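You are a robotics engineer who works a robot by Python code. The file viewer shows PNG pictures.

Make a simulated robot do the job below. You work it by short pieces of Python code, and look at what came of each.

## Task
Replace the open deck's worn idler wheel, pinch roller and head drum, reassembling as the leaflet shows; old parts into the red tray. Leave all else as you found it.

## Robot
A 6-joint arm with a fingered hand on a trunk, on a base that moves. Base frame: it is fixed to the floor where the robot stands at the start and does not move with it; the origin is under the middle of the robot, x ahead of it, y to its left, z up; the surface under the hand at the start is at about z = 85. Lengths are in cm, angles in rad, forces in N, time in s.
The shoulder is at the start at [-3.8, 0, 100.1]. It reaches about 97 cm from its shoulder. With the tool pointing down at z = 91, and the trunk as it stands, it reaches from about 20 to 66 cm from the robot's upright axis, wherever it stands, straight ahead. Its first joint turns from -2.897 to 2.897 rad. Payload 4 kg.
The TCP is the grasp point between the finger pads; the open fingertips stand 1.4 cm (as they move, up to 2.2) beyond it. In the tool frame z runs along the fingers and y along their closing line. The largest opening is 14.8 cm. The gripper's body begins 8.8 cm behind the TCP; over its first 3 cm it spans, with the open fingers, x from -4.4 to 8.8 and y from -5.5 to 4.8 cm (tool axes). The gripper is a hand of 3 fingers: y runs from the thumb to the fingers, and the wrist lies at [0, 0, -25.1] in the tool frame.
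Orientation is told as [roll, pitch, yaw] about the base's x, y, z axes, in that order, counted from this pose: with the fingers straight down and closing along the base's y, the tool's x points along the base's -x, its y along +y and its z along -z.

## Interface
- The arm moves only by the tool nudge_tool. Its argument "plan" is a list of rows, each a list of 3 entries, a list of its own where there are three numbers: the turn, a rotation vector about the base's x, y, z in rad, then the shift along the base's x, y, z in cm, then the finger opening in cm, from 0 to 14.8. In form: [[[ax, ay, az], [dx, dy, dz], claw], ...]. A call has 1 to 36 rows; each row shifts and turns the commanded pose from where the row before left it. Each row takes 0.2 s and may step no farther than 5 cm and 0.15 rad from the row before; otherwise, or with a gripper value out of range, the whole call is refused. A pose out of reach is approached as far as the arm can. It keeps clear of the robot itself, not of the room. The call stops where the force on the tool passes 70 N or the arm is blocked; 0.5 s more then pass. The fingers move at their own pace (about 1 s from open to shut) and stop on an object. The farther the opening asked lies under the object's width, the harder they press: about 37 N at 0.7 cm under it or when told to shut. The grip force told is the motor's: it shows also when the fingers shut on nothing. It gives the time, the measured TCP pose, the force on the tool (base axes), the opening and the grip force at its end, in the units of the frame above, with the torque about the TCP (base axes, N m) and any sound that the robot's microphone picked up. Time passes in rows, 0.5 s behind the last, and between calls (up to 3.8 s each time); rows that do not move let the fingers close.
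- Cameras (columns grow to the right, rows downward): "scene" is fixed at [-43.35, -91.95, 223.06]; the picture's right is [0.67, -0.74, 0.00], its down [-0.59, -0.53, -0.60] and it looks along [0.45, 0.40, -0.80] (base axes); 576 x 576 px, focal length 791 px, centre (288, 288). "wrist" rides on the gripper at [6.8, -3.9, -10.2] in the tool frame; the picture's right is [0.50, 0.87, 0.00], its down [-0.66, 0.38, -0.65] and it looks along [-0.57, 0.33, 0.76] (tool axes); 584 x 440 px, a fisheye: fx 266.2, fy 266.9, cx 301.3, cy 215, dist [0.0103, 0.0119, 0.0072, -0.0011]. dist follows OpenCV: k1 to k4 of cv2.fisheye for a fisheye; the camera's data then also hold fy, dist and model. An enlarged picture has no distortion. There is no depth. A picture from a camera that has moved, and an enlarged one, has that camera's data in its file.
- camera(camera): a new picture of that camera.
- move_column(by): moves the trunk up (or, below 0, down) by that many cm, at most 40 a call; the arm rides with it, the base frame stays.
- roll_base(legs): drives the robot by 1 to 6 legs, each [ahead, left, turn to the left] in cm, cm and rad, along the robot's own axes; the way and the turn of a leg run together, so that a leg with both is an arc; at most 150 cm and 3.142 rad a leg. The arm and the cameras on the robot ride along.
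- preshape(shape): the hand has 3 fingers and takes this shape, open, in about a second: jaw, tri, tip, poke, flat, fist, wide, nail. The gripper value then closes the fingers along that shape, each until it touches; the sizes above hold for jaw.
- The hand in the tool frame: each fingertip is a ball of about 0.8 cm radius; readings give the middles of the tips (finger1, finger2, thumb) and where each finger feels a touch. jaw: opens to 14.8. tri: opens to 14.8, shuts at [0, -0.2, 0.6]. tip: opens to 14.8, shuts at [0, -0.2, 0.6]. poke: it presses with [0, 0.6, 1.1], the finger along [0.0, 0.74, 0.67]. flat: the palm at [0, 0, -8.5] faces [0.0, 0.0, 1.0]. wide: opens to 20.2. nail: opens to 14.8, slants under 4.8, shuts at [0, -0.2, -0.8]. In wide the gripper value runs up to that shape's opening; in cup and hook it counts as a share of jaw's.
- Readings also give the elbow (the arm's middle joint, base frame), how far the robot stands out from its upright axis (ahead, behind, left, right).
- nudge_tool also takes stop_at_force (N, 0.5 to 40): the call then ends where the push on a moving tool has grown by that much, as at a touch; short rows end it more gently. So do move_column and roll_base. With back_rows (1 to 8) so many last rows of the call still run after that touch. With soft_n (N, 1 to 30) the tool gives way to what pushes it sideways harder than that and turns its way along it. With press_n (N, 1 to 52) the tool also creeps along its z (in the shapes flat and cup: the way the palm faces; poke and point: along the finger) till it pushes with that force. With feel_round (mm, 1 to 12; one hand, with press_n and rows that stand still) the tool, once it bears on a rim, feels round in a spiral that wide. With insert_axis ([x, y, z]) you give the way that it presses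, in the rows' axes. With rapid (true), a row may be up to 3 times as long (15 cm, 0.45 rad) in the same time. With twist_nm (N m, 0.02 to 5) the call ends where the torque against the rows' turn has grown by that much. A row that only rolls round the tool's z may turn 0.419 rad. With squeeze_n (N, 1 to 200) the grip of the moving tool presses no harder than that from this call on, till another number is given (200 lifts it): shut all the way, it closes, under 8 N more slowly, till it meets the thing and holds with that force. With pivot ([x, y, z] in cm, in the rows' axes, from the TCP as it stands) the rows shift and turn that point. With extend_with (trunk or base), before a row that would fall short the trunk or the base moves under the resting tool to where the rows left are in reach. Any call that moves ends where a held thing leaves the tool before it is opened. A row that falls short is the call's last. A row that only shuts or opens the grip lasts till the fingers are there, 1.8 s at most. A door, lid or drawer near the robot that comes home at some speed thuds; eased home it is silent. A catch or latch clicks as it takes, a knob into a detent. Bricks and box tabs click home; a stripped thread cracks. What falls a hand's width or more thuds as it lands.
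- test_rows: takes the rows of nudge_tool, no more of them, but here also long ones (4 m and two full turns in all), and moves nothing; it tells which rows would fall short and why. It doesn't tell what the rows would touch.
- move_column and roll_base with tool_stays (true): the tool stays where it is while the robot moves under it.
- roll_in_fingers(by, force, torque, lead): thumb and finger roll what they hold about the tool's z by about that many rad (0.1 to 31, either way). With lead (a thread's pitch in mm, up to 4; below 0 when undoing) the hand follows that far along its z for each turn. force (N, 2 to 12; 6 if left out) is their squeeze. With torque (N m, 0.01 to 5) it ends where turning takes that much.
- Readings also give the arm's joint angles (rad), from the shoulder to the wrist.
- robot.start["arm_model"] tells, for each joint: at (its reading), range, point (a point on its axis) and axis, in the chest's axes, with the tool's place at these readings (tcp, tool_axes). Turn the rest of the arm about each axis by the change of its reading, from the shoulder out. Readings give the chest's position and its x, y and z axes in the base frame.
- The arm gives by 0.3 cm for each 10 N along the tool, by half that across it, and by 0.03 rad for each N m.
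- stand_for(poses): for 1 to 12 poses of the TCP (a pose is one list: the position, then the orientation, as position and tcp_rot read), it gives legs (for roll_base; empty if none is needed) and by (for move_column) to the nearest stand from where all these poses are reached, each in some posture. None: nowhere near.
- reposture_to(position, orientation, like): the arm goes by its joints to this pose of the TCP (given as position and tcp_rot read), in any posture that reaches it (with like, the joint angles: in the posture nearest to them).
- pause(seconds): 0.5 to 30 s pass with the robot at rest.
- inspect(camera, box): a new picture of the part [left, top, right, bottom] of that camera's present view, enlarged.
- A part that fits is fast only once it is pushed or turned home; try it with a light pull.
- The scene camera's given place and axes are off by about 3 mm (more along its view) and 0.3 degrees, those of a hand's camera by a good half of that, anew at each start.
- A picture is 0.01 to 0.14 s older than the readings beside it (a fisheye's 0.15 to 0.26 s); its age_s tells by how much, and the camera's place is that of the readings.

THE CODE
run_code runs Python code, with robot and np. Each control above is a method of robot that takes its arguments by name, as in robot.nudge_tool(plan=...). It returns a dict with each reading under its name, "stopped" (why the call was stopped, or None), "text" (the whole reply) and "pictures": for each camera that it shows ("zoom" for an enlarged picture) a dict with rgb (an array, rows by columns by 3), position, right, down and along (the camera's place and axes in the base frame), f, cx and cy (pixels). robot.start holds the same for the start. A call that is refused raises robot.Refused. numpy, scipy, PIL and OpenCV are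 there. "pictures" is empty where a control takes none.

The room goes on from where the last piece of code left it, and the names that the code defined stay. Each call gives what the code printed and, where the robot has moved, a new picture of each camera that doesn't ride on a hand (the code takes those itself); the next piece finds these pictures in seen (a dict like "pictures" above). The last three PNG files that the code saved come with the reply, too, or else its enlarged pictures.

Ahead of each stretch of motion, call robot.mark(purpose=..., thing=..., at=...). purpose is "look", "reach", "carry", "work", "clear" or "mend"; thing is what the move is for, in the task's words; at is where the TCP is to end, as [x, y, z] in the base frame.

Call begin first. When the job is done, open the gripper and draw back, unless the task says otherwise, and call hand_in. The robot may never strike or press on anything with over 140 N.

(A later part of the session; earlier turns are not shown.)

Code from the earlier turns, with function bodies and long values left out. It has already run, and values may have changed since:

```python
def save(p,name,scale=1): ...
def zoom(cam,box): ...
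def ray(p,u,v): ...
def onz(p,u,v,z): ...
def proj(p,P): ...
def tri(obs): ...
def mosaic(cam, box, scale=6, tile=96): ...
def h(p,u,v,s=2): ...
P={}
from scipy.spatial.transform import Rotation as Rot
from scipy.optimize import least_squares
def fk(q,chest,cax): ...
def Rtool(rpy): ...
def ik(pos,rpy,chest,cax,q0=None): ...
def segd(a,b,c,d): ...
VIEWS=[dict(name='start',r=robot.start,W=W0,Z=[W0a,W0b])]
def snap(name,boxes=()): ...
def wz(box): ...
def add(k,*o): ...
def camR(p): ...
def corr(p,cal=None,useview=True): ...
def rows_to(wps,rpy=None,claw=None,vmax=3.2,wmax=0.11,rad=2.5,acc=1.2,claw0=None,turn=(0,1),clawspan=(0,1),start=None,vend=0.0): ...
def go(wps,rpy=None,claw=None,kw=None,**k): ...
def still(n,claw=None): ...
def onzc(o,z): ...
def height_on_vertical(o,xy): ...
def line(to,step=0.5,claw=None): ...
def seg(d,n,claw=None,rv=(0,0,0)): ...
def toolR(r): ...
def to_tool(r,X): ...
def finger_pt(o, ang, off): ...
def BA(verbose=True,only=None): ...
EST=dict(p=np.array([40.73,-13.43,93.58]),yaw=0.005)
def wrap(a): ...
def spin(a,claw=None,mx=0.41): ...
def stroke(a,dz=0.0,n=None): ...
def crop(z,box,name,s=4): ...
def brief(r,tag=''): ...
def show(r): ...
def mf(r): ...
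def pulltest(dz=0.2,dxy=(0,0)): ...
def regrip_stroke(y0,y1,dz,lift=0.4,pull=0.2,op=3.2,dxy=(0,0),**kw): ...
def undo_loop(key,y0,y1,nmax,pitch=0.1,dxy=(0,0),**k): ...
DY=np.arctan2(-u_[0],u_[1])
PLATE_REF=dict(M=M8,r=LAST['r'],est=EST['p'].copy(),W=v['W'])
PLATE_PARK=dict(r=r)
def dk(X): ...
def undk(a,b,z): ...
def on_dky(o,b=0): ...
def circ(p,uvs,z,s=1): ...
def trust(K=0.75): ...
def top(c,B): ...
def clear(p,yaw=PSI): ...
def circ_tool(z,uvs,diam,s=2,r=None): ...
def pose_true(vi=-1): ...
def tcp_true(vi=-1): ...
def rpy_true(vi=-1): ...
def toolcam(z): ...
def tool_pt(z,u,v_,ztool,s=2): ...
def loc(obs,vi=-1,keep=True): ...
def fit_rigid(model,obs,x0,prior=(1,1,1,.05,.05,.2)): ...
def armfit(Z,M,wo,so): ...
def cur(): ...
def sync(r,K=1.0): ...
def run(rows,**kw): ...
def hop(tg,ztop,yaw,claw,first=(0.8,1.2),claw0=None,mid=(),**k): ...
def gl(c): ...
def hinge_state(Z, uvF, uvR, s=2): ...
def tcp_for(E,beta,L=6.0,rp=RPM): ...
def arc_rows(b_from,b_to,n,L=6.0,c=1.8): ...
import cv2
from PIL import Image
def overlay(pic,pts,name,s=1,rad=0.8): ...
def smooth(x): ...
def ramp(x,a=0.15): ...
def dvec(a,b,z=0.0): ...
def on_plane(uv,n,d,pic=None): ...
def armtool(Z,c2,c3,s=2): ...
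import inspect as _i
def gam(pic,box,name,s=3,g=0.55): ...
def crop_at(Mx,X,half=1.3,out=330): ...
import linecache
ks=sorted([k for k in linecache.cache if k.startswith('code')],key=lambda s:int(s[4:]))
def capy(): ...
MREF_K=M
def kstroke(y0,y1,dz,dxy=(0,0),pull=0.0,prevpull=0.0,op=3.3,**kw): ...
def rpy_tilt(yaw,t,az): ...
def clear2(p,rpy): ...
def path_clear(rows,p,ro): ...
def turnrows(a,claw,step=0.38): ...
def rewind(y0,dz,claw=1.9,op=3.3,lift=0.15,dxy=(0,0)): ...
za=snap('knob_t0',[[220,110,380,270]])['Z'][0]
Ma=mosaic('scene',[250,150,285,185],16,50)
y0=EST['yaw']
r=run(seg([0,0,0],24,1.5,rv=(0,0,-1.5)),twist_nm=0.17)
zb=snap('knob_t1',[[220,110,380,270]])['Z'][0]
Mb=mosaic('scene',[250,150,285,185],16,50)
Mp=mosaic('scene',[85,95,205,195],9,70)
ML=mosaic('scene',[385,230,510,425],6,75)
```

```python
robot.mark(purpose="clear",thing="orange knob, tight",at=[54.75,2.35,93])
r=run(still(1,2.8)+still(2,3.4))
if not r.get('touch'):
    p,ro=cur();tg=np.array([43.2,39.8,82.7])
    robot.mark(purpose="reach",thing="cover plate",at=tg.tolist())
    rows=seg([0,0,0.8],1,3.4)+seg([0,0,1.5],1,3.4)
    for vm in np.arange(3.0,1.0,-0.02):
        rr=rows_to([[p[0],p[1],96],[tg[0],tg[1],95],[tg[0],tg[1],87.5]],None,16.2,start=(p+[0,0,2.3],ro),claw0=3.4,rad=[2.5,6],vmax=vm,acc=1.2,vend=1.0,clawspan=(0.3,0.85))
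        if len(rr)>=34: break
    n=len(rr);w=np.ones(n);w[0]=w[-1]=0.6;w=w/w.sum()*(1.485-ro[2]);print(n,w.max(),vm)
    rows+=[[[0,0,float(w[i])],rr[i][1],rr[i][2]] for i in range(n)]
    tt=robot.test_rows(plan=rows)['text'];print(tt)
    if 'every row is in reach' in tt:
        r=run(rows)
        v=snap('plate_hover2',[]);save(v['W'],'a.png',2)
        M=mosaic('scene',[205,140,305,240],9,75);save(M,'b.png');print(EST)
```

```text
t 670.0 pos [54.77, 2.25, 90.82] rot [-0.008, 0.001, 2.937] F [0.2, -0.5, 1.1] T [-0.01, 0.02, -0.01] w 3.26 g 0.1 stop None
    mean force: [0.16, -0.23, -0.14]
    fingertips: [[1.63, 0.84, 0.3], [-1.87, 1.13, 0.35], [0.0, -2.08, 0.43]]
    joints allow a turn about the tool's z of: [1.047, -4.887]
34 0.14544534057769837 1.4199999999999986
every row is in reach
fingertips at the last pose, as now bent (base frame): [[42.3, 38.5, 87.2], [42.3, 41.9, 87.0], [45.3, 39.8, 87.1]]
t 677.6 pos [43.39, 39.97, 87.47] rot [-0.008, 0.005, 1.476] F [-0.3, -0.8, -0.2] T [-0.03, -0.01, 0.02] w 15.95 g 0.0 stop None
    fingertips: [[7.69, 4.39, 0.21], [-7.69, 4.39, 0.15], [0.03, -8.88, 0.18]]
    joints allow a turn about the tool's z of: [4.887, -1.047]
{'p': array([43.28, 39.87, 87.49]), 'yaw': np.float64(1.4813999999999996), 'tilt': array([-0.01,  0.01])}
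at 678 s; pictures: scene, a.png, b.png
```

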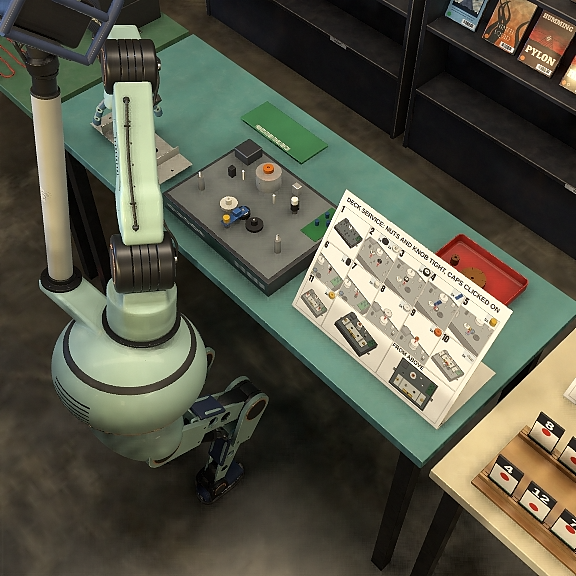

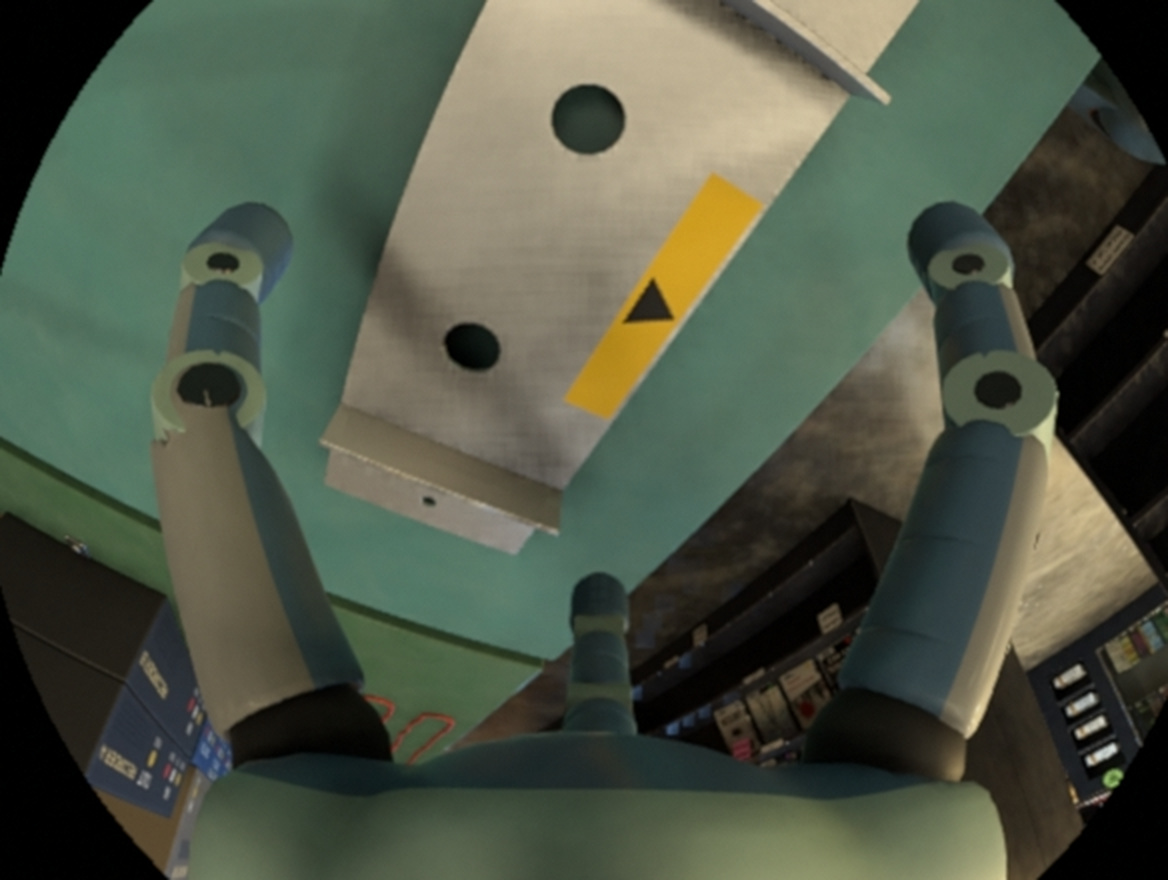

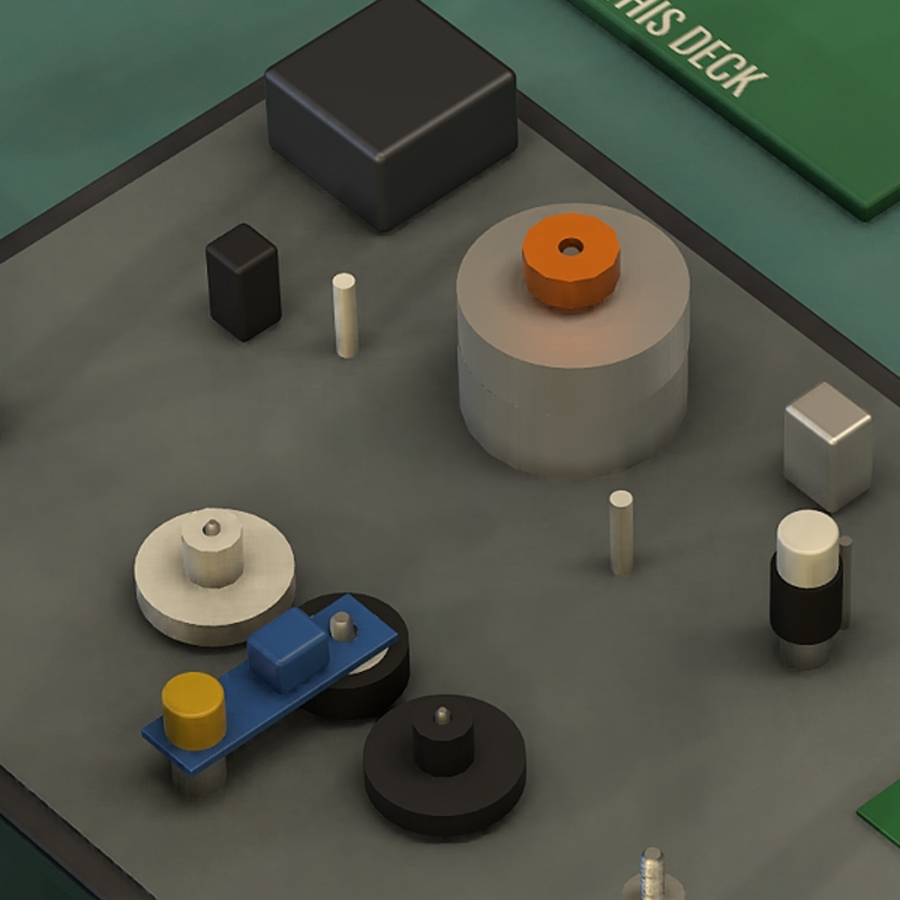

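```python
Mk=mosaic('scene',[230,135,305,210],12,75)
def orange_c(Mx):
    im=Mx['rgb'][330:490,380:545].astype(float);s=im.sum(2)+1
    m=np.clip(((im[...,0]-im[...,2])/s-0.35)/0.2,0,1)
    return im
Image.fromarray(cv2.resize(np.hstack([MREF_K['rgb'][330:490,380:545],Mk['rgb'][330:490,380:545]]),None,fx=3.5,fy=3.5,interpolation=cv2.INTER_CUBIC)).save('a.png')
for Mx in (MREF_K,Mk):
    g=Mx['rgb'].astype(float)[:,455:467,0].mean(1);d=np.diff(g[370:386]);j=np.argmin(d);w=np.clip(-d[j-2:j+3],0,None);print('hole far edge',370.5+(w*np.arange(j-2,j+3)).sum()/w.sum())
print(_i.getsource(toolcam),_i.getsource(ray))
def plate_pose(W,obs):
    q=toolcam(W)
    keys=list(obs);X=np.array([P[k] for k in keys])
    C0_=np.array([(P['nutR'][0]+P['nutL'][0])/2,(P['nutR'][1]+P['nutL'][1])/2,89.37])
    Rt=Rtool([0,0,DY+np.pi/2])
    def f(x):
        Y=(Rot.from_rotvec(x[3:]).as_matrix()@Rt.T@(X-C0_).T).T+x[:3];out=[]
        for k,y in zip(keys,Y):
            e=y-q['position'];out.append(np.cross(e/np.linalg.norm(e),ray(q,(obs[k][0]+.5)/2-.5,(obs[k][1]+.5)/2-.5)))
        return np.concatenate(out)
    s=least_squares(f,np.array([0,-2,1,0,0,0.]));return s.x,np.abs(s.fun).max()
o_now=dict(holeR=(588,119),holeL=(472,347),lab_BR=(714,174),lab_FR=(763,205),lab_BL=(565,400),lab_FL=(605,419),tri_tip=(675,319),tri_L=(623,323),tri_R=(655,278),ribR_F_top=(889,98),ribL_F_top=(558,531))
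o_park=dict(holeR=(574,162),holeL=(422,459),lab_BR=(757,247),lab_FR=(821,293),lab_BL=(543,522),lab_FL=(597,542),tri_tip=(688,436),tri_L=(619,441),tri_R=(663,386),ribR_F_top=(1034,166),ribL_F_top=(538,662))
o_ref=dict(holeR=(578,164),holeL=(423,462),lab_BR=(762,252),lab_FR=(827,298),lab_BL=(545,526),lab_FL=(599,546),tri_tip=(692,441),tri_L=(622,445),tri_R=(666,391),ribR_F_top=(1041,174),ribL_F_top=(537,667))
for nm,W_,o_ in (('now',v['W'],o_now),('park',PLATE_PARK['W'],o_park),('ref',PLATE_REF['W'],o_ref)):
    x,e=plate_pose(W_,o_);print(nm,np.round(x[:3],2),np.round(x[3:]*1000),e)
```

```text
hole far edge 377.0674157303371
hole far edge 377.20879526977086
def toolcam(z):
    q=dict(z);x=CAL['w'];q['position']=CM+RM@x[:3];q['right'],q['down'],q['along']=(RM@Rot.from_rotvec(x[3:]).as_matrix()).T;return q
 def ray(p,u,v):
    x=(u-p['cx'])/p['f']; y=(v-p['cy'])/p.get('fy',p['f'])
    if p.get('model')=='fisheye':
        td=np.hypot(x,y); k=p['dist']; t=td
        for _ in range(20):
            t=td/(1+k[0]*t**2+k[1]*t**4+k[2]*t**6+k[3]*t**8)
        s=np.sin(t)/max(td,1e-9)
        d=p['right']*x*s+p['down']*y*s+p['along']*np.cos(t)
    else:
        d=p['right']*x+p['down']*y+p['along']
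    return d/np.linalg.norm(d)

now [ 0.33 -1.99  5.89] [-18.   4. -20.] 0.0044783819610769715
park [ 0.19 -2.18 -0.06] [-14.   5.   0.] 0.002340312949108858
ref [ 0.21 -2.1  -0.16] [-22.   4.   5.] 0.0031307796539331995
at 678 s; pictures: a.png
```

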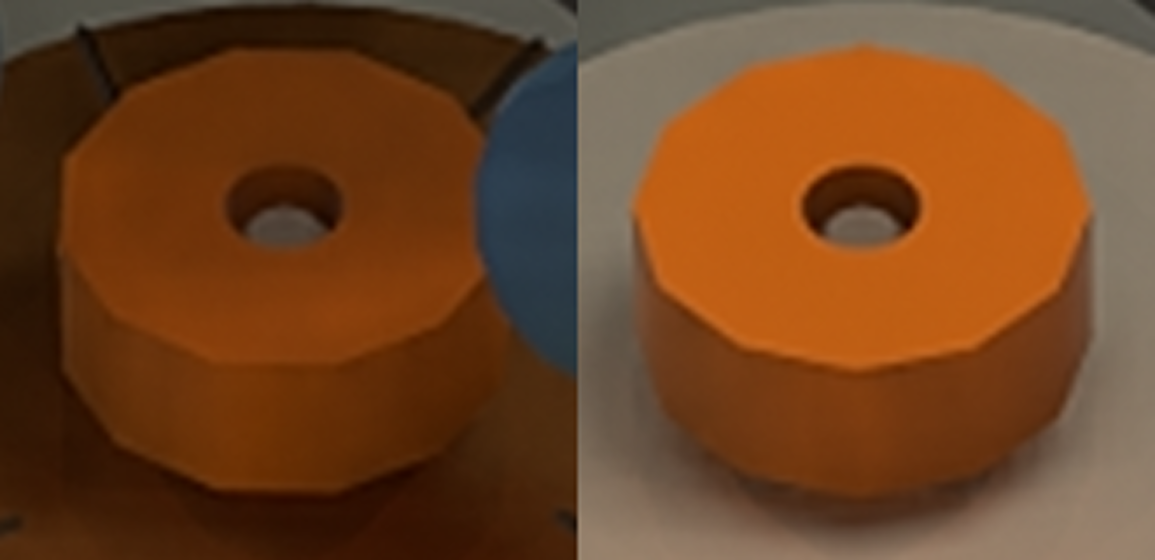

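```python
v2=snap('plate_hover3',[])
def track(Wa,Wb,obs):
    a=cv2.cvtColor(cv2.resize(Wa['rgb'],None,fx=2,fy=2,interpolation=cv2.INTER_CUBIC),cv2.COLOR_RGB2GRAY);b=cv2.cvtColor(cv2.resize(Wb['rgb'],None,fx=2,fy=2,interpolation=cv2.INTER_CUBIC),cv2.COLOR_RGB2GRAY)
    p0=np.array(list(obs.values()),np.float32).reshape(-1,1,2)
    p1,st_,_=cv2.calcOpticalFlowPyrLK(a,b,p0,None,winSize=(61,61),maxLevel=2)
    return {k:tuple(map(float,p1[i,0])) for i,k in enumerate(obs)}
o2=track(v['W'],v2['W'],o_now);print({k:np.round(np.array(o2[k])-o_now[k],1) for k in o2})
x,e=plate_pose(v2['W'],o2);print(np.round(x[:3],2),np.round(x[3:]*1000),e)
save(v2['W'],'a.png',2)
```

```text
{'holeR': array([-0., -0.]), 'holeL': array([-0.1,  0.1]), 'lab_BR': array([-12.8,  52.2]), 'lab_FR': array([-42.2,  59.9]), 'lab_BL': array([-15.7,   0.7]), 'lab_FL': array([-18.3,  26.5]), 'tri_tip': array([-0. ,  0.1]), 'tri_L': array([ 0.3, -0.3]), 'tri_R': array([-0.2,  0.8]), 'ribR_F_top': array([0.5, 0.4]), 'ribL_F_top': array([ 0.7, -0.5])}
[-0.28 -1.84  6.57] [-160.   32.   -1.] 0.08552124279737112
at 678 s; pictures: a.png
```

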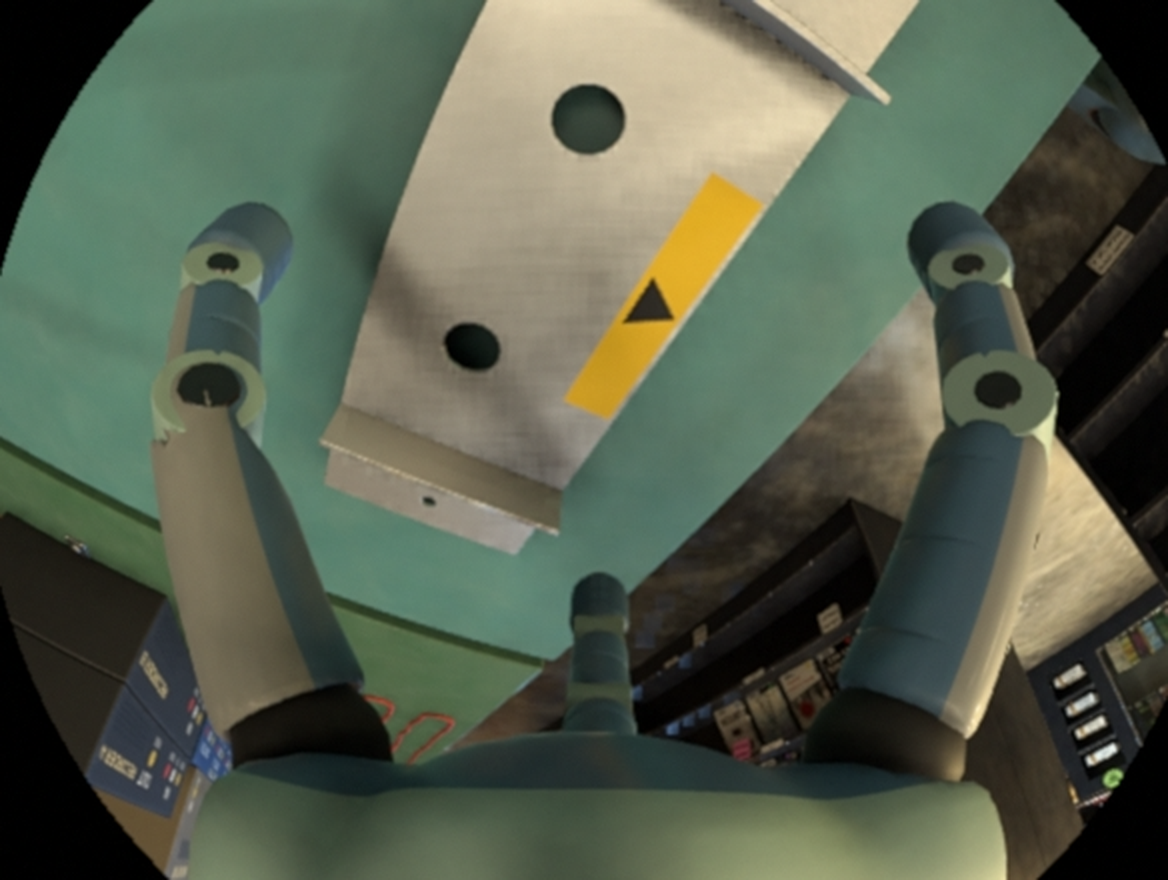

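```python
Rn=Rtool([-0.006,0.004,1.478]);d=Rn@np.array([0.183,0.164,5.9]);print(d)
rows=seg(d*0.35,1,16.2,rv=(0.002,-0.001,0.01))+seg(d*0.35,1,16.2,rv=(0.002,-0.001,0.01))+seg(d*0.2,1,16.0)+seg(d*0.1,1,15.6)
r=run(rows)
v=snap('plate_down',[]);save(v['W'],'a.png',2);print(EST)
a=cv2.resize(v['W']['rgb'],None,fx=2,fy=2,interpolation=cv2.INTER_CUBIC);b=cv2.resize(PLATE_PARK['W']['rgb'],None,fx=2,fy=2,interpolation=cv2.INTER_CUBIC)
Image.fromarray(np.dstack([a[...,2],b[...,2],b[...,2]])).save('b.png')
```

```text
[-0.15 -0.19 -5.9 ]
t 678.9 pos [43.21, 39.89, 81.54] rot [-0.013, 0.0, 1.492] F [-0.8, -0.4, 0.3] T [-0.04, 0.0, -0.06] w 14.79 g 0.0 stop None
    fingertips: [[6.44, 3.83, 0.72], [-6.7, 3.83, 0.63], [-0.04, -8.02, 0.58]]
    touch: [[6.45, 3.24, 0.32], -, [0.01, -7.25, 0.09]]
    joints allow a turn about the tool's z of: [4.887, -1.047]
{'p': array([43.16, 39.76, 81.57]), 'yaw': np.float64(1.4976399999999999), 'tilt': array([-0.01,  0.  ])}
at 679 s; pictures: scene, a.png, b.png
```

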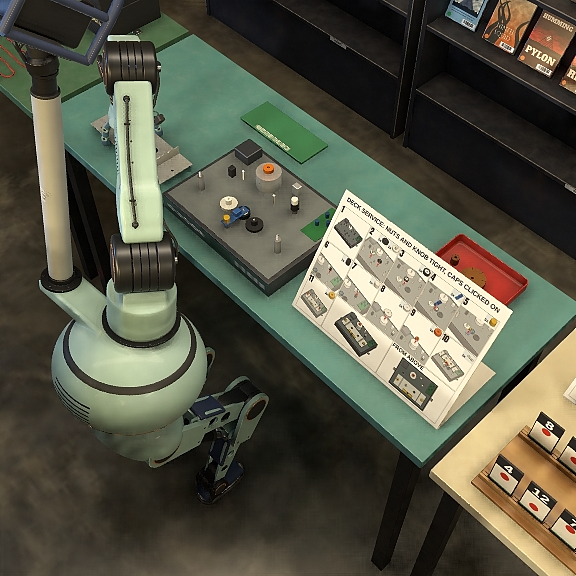

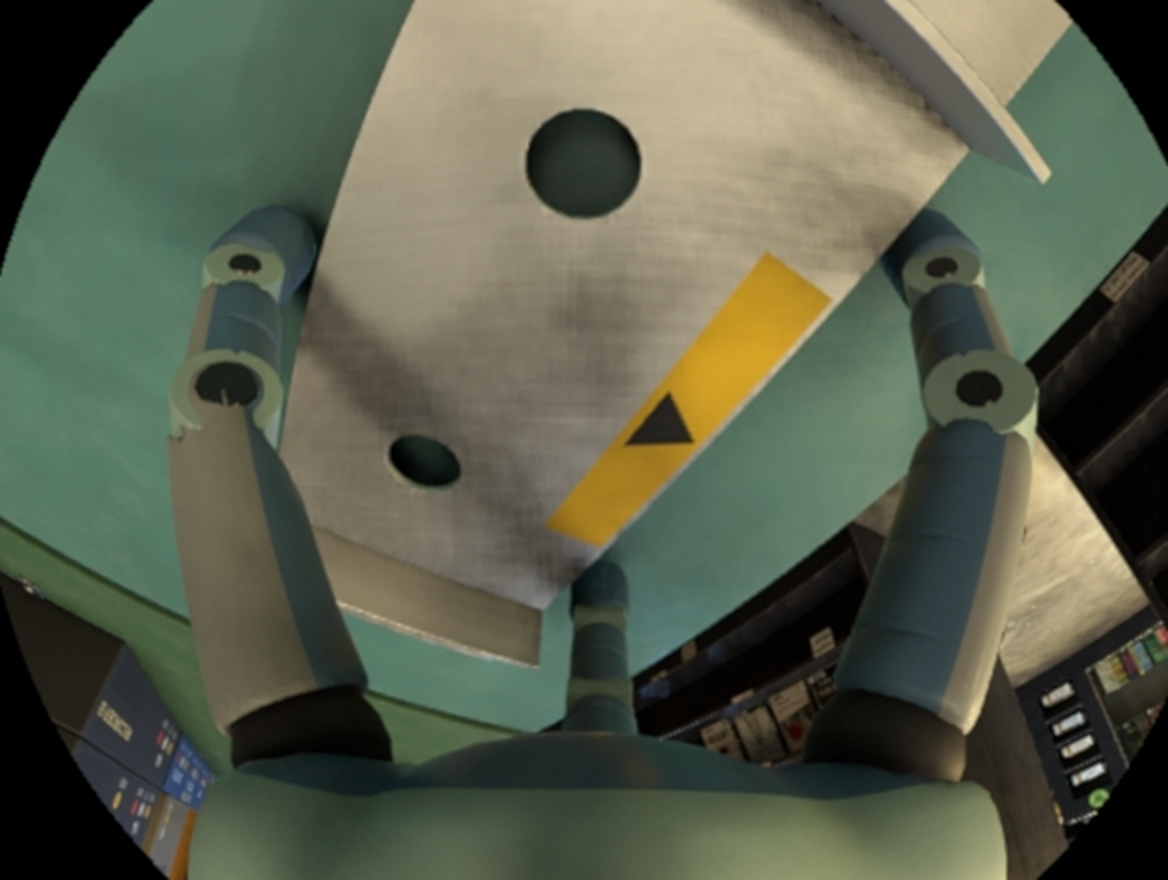

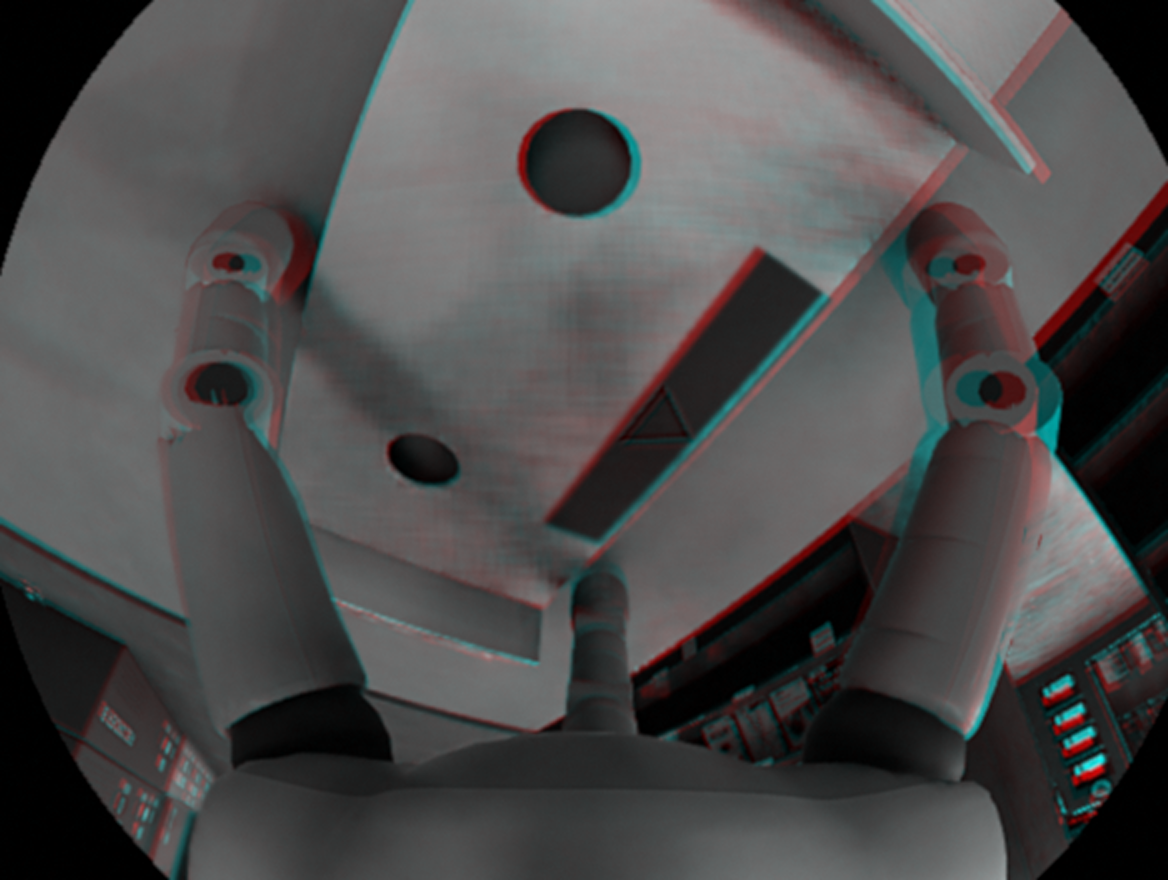

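```python
r=run(seg([0,0,0.05],1,14.4)+seg([0,0,0.05],1,13.8)+still(2,13.3)+still(3,12.95),squeeze_n=16)
robot.mark(purpose="carry",thing="cover plate onto its studs",at=[39.6,0.17,89.15])
r=run(seg([0,0,0.4],2,12.95)+seg([0,0,0.7],2,12.95)+still(3,12.95))
v=snap('plate_held',[]);save(v['W'],'a.png',2);print(EST)
a=cv2.resize(v['W']['rgb'],None,fx=2,fy=2,interpolation=cv2.INTER_CUBIC);b=cv2.resize(PLATE_REF['W']['rgb'],None,fx=2,fy=2,interpolation=cv2.INTER_CUBIC)
Image.fromarray(np.dstack([a[...,2],b[...,2],b[...,2]])).save('b.png')
```

```text
t 683.0 pos [43.12, 39.82, 81.78] rot [-0.007, -0.005, 1.493] F [1.9, 0.0, 3.7] T [0.17, 0.08, -0.03] w 12.84 g 0.0 stop None
    mean force: [0.49, -0.31, 3.26]
    fingertips: [[4.7, 3.7, 0.87], [-5.34, 3.71, 0.82], [-0.02, -8.04, 0.56]]
    touch: [[4.98, 3.26, 0.63], [-5.83, 3.4, 1.47], [-0.01, -7.37, 0.27]]
    joints allow a turn about the tool's z of: [4.887, -1.047]
t 684.6 pos [43.14, 39.87, 82.72] rot [-0.011, 0.0, 1.495] F [-0.5, 0.4, -1.4] T [-0.02, 0.0, -0.01] w 12.52 g 0.1 stop None
    mean force: [-0.08, -0.31, -0.29]
    fingertips: [[4.7, 3.41, 0.8], [-5.0, 3.47, 0.9], [-0.01, -7.86, 0.59]]
    joints allow a turn about the tool's z of: [4.887, -1.047]
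{'p': array([43.15, 39.8 , 82.75]), 'yaw': np.float64(1.4965840000000001), 'tilt': array([-0.01,  0.  ])}
at 685 s; pictures: scene, a.png, b.png
```

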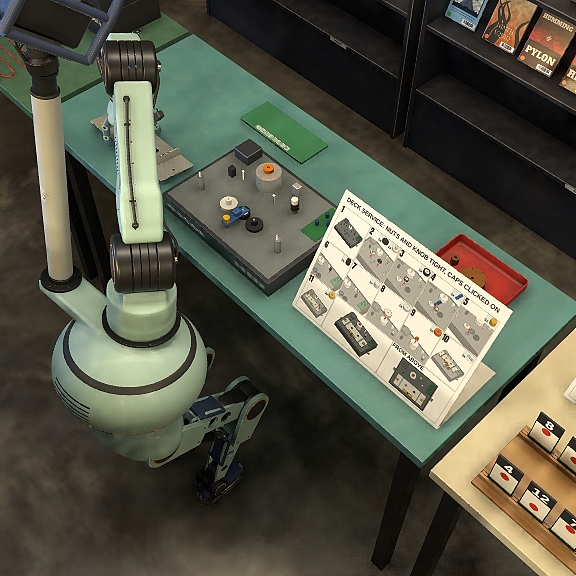

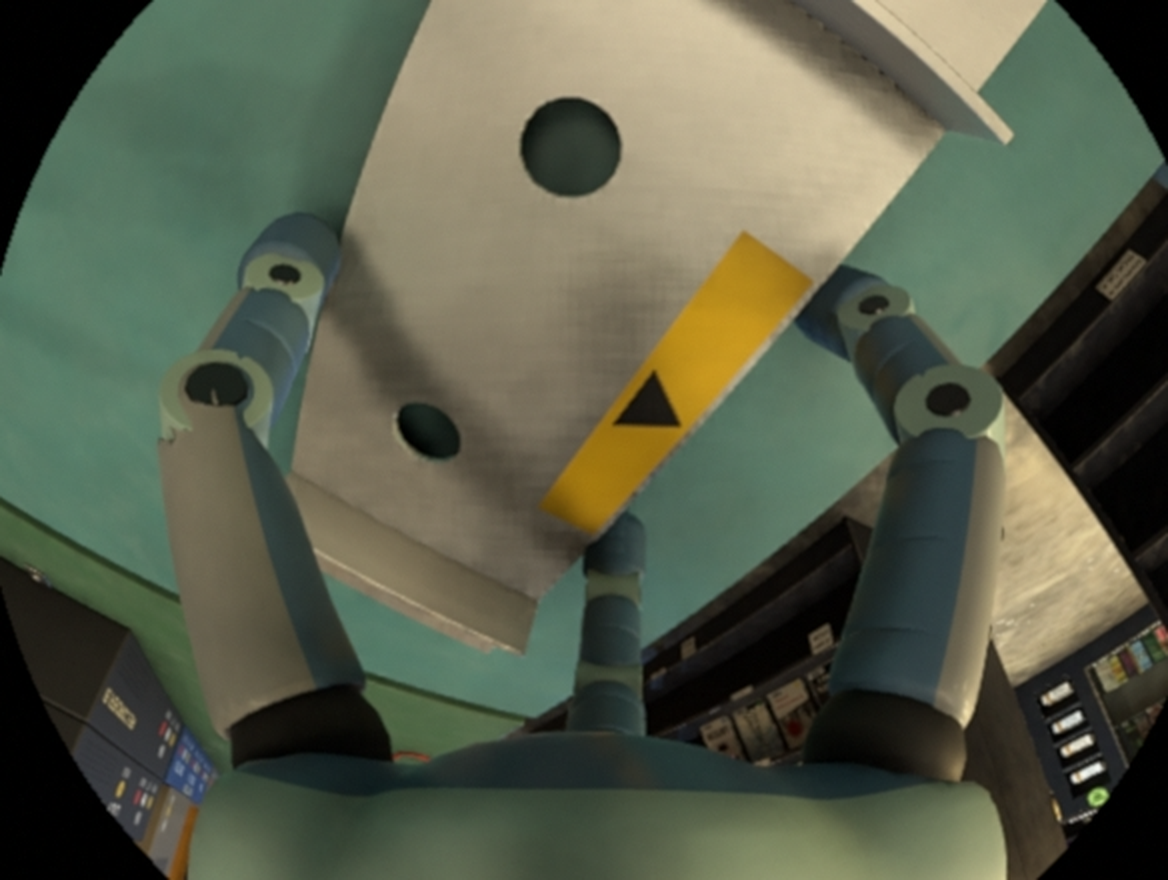

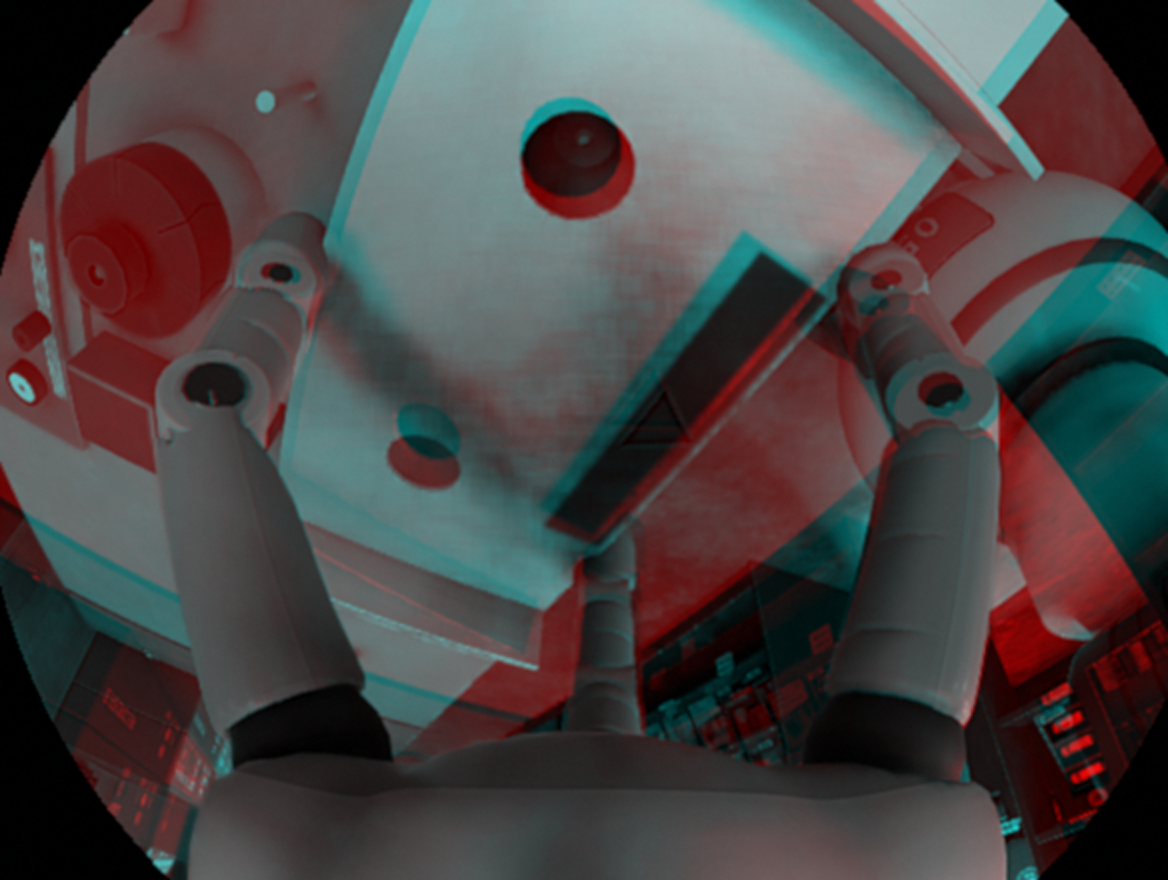

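```python
o3=dict(holeR=(571,147),holeL=(428,431),lab_BR=(744,232),lab_FR=(811,283),lab_BL=(540,507),lab_FL=(593,534),tri_tip=(680,427),tri_L=(613,425),tri_R=(653,371),ribR_F_top=(1012,136),ribL_F_top=(525,653))
x,e=plate_pose(v['W'],o3);print(np.round(x[:3],2),np.round(x[3:]*1000),e)
print(r['text'])
Mp=mosaic('scene',[85,95,205,195],9,70);save(Mp,'b.png')
z=zoom('wrist',[260,100,520,360]);save(z,'a.png',2)
z=zoom('wrist',[80,60,240,220]);save(z,'c.png',1.5)
for i in (12,13,14,15,16,17,18):
    r_=VIEWS[i]['r'];print(VIEWS[i]['name'],{k:r_.get(k) for k in ('position','grip_width','grasp_force','fingertips','touch')})
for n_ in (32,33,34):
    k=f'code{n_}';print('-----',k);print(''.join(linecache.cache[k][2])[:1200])
```

```text
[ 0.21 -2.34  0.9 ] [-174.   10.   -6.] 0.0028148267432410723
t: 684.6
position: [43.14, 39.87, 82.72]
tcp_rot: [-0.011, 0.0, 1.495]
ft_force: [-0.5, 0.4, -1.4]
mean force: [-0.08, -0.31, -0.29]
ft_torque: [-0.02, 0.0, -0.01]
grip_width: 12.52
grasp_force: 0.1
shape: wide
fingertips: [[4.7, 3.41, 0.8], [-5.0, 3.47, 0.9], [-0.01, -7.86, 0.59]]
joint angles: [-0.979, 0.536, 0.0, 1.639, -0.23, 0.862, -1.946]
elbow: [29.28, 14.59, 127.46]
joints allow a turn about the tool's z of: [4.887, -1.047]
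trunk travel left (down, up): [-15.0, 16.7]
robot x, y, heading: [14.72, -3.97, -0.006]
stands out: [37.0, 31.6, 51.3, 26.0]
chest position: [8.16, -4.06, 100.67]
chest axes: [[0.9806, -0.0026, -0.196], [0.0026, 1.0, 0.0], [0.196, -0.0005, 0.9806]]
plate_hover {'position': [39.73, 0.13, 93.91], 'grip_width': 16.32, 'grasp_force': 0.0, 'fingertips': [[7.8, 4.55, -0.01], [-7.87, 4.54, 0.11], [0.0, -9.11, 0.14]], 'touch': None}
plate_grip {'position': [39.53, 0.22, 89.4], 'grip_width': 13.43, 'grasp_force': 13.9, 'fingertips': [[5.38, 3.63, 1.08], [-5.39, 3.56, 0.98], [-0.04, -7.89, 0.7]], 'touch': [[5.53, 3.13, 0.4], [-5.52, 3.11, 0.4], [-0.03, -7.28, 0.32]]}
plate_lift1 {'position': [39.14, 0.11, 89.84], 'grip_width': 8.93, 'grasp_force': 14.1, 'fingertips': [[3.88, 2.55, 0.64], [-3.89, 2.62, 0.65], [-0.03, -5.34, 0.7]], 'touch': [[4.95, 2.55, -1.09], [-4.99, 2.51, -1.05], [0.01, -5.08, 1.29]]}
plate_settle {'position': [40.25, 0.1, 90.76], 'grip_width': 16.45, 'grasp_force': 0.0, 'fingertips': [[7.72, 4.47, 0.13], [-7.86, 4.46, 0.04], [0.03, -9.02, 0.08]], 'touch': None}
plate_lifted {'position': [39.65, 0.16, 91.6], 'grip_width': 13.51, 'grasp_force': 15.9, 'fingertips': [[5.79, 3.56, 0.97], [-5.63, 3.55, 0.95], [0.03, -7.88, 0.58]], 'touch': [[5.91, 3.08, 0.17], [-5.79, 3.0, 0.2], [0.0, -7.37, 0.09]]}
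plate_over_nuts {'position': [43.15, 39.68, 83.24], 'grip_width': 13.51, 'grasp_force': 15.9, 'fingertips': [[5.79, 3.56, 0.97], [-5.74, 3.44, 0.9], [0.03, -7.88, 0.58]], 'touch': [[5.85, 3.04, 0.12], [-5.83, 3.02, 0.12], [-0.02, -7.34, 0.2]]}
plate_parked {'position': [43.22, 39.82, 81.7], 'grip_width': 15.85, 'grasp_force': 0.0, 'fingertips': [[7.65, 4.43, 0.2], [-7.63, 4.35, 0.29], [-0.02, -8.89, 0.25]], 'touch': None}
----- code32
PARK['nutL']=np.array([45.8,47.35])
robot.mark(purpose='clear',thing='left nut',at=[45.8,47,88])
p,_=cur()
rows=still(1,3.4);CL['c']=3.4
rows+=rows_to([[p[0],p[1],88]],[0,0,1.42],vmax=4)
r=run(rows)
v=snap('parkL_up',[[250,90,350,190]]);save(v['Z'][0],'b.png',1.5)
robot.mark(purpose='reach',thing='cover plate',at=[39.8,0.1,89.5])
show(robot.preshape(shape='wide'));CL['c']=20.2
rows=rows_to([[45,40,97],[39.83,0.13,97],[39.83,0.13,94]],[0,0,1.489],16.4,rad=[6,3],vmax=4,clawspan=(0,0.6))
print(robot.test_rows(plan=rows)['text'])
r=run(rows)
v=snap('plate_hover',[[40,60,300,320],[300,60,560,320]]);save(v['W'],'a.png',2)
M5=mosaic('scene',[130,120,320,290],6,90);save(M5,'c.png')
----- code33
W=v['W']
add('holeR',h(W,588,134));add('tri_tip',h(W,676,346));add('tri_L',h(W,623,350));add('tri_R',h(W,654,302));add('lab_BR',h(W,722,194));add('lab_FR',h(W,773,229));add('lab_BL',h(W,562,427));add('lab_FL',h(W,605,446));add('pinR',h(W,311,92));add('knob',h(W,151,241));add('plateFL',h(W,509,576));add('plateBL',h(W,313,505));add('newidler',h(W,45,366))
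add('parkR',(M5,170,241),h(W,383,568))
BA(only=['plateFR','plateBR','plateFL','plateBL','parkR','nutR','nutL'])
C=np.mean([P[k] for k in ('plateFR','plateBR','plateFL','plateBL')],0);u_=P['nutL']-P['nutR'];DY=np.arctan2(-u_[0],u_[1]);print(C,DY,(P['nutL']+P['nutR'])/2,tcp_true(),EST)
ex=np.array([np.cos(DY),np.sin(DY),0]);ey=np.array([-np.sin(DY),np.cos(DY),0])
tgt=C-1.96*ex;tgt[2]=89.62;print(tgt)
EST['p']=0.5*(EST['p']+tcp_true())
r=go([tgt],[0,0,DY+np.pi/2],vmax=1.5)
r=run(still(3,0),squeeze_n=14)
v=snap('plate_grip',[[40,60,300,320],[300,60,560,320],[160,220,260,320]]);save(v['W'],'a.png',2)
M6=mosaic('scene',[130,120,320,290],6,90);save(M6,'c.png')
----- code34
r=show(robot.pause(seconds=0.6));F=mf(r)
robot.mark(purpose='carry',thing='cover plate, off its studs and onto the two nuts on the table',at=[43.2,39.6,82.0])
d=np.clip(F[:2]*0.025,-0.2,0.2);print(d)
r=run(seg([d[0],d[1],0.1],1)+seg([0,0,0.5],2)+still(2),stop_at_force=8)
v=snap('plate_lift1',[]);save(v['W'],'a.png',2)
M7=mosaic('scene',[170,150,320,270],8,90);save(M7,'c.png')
at 685 s; pictures: b.png, a.png, c.png
```

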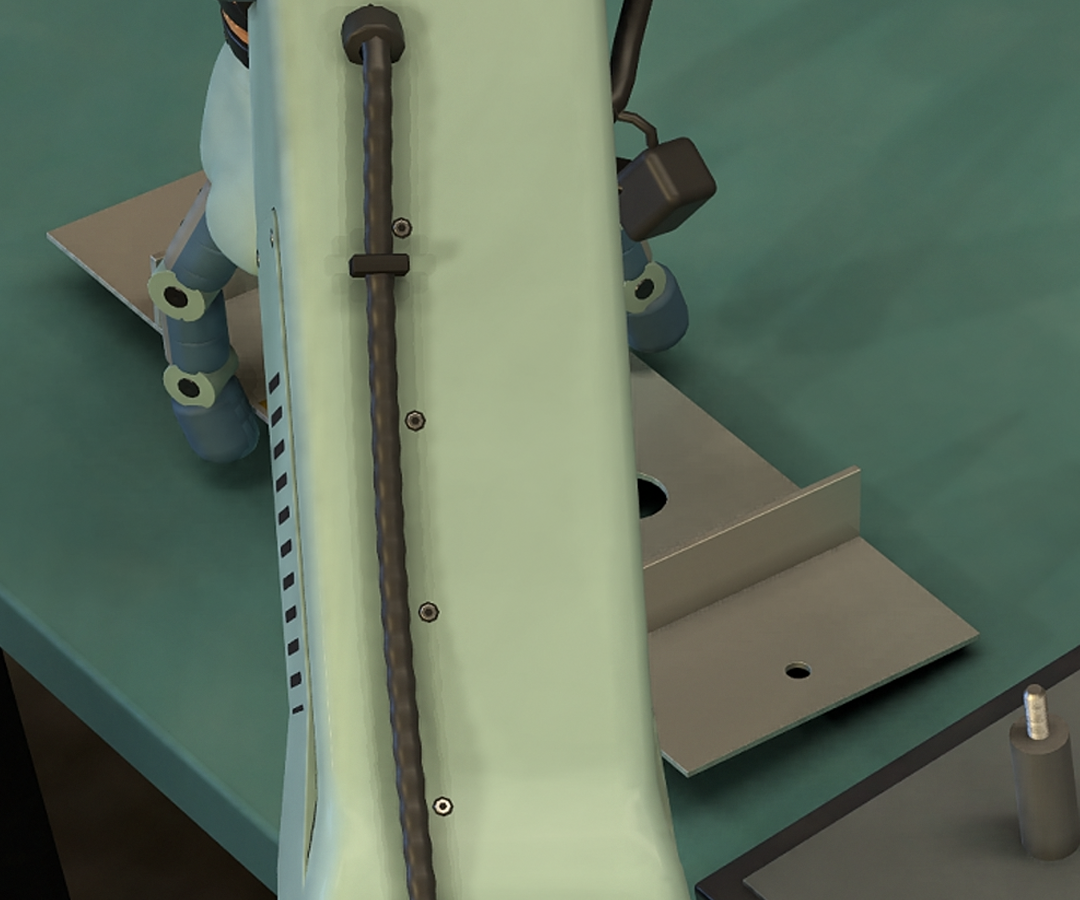

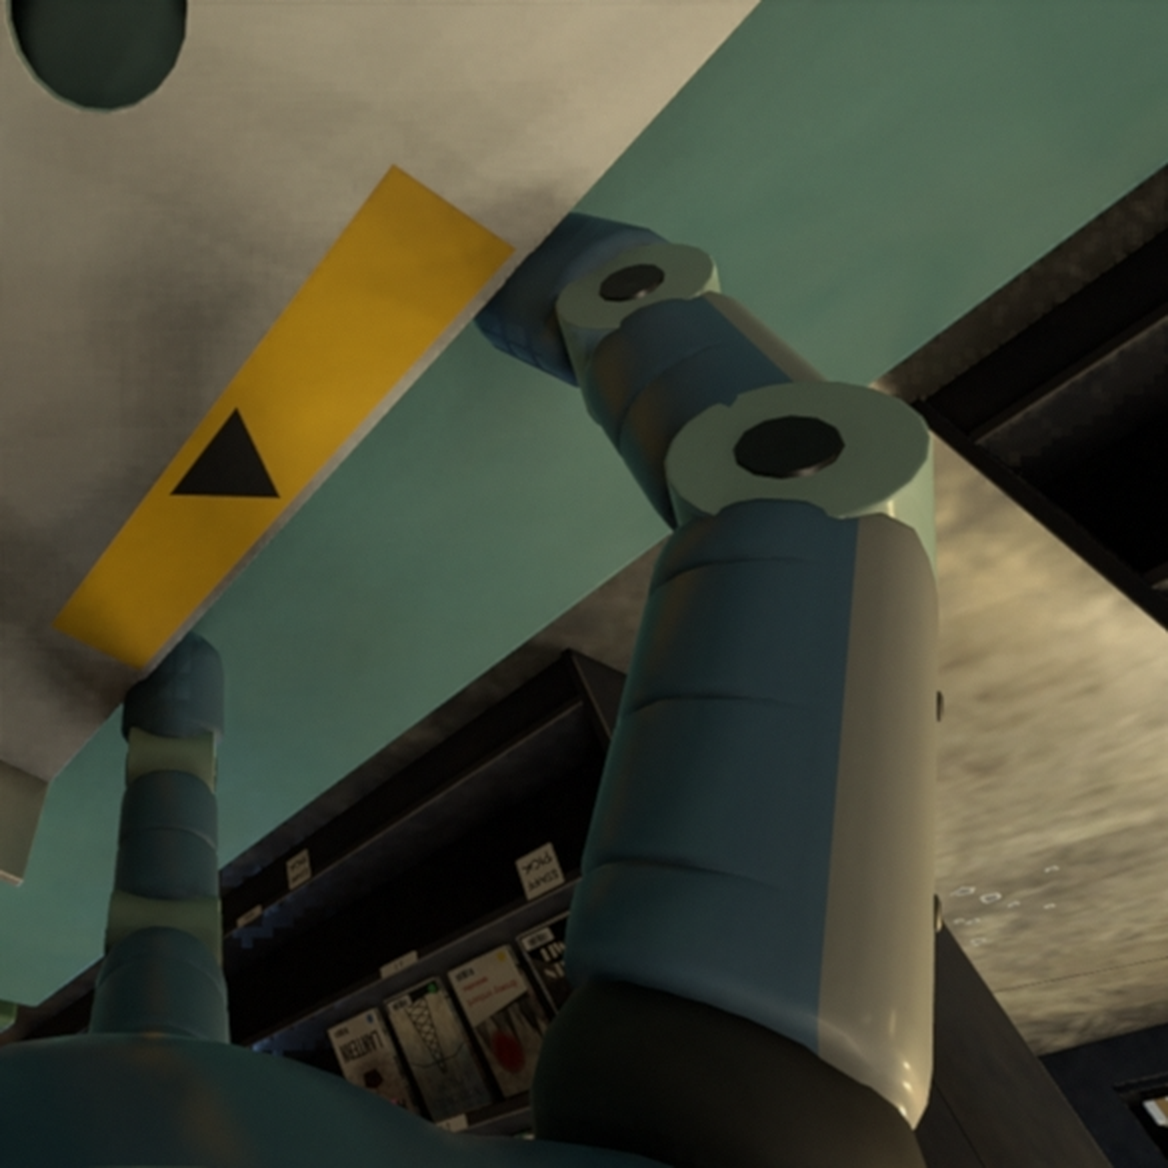

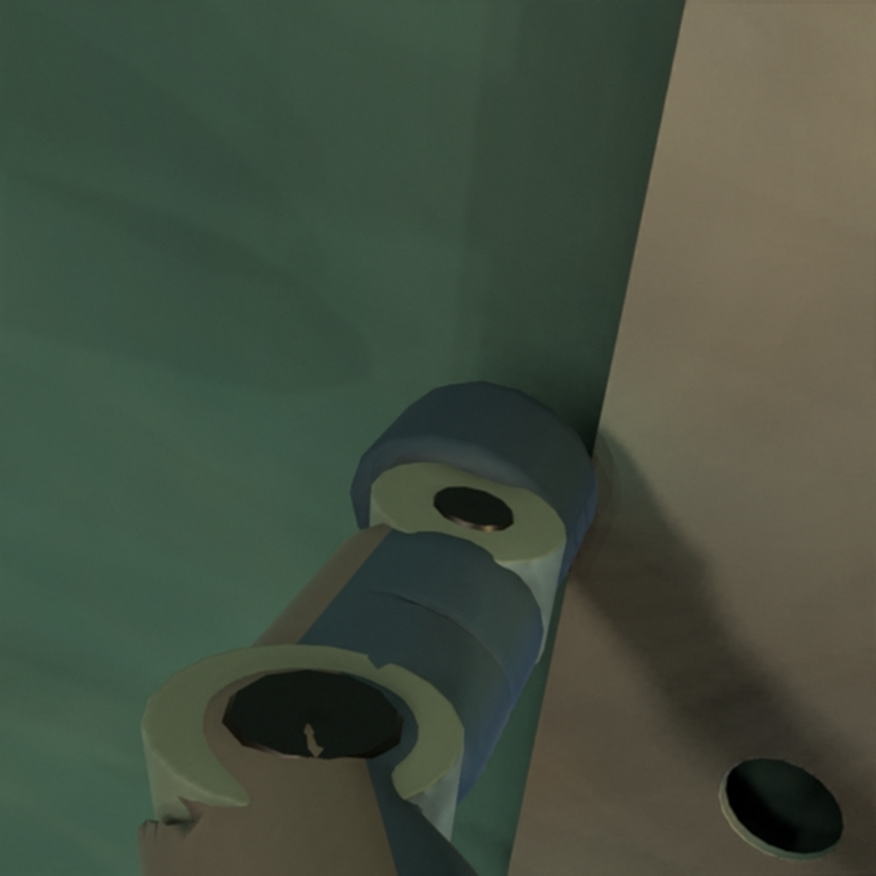

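```python
robot.mark(purpose="mend",thing="cover plate: let it settle and grip anew",at=[43.15,39.8,81.75])
rows=seg([0,0,-0.2],1,13.4,rv=(0.004,0,0))+seg([0,0,-0.25],1,14.2,rv=(0.004,0,0))+seg([0,0,-0.3],1,15.2)+seg([0,0,-0.25],1,16.3)+still(3,16.3)
r=run(rows)
v=snap('plate_settled2',[]);save(v['W'],'a.png',2);print(EST)
a=cv2.resize(v['W']['rgb'],None,fx=2,fy=2,interpolation=cv2.INTER_CUBIC);b=cv2.resize(PLATE_PARK['W']['rgb'],None,fx=2,fy=2,interpolation=cv2.INTER_CUBIC)
Image.fromarray(np.dstack([a[...,2],b[...,2],b[...,2]])).save('b.png')
Mp=mosaic('scene',[85,95,205,195],9,70);save(Mp,'c.png')
```

```text
t 686.1 pos [43.13, 39.64, 81.67] rot [-0.007, -0.005, 1.496] F [-0.4, 0.8, 0.5] T [0.03, -0.02, -0.03] w 16.11 g 0.0 stop None
    mean force: [0.19, -0.05, -0.06]
    fingertips: [[7.69, 4.49, 0.17], [-7.66, 4.53, 0.17], [0.0, -8.92, 0.16]]
    joints allow a turn about the tool's z of: [4.887, -1.047]
{'p': array([43.14, 39.74, 81.72]), 'yaw': np.float64(1.4963504), 'tilt': array([-0.01, -0.01])}
at 686 s; pictures: scene, a.png, b.png, c.png
```

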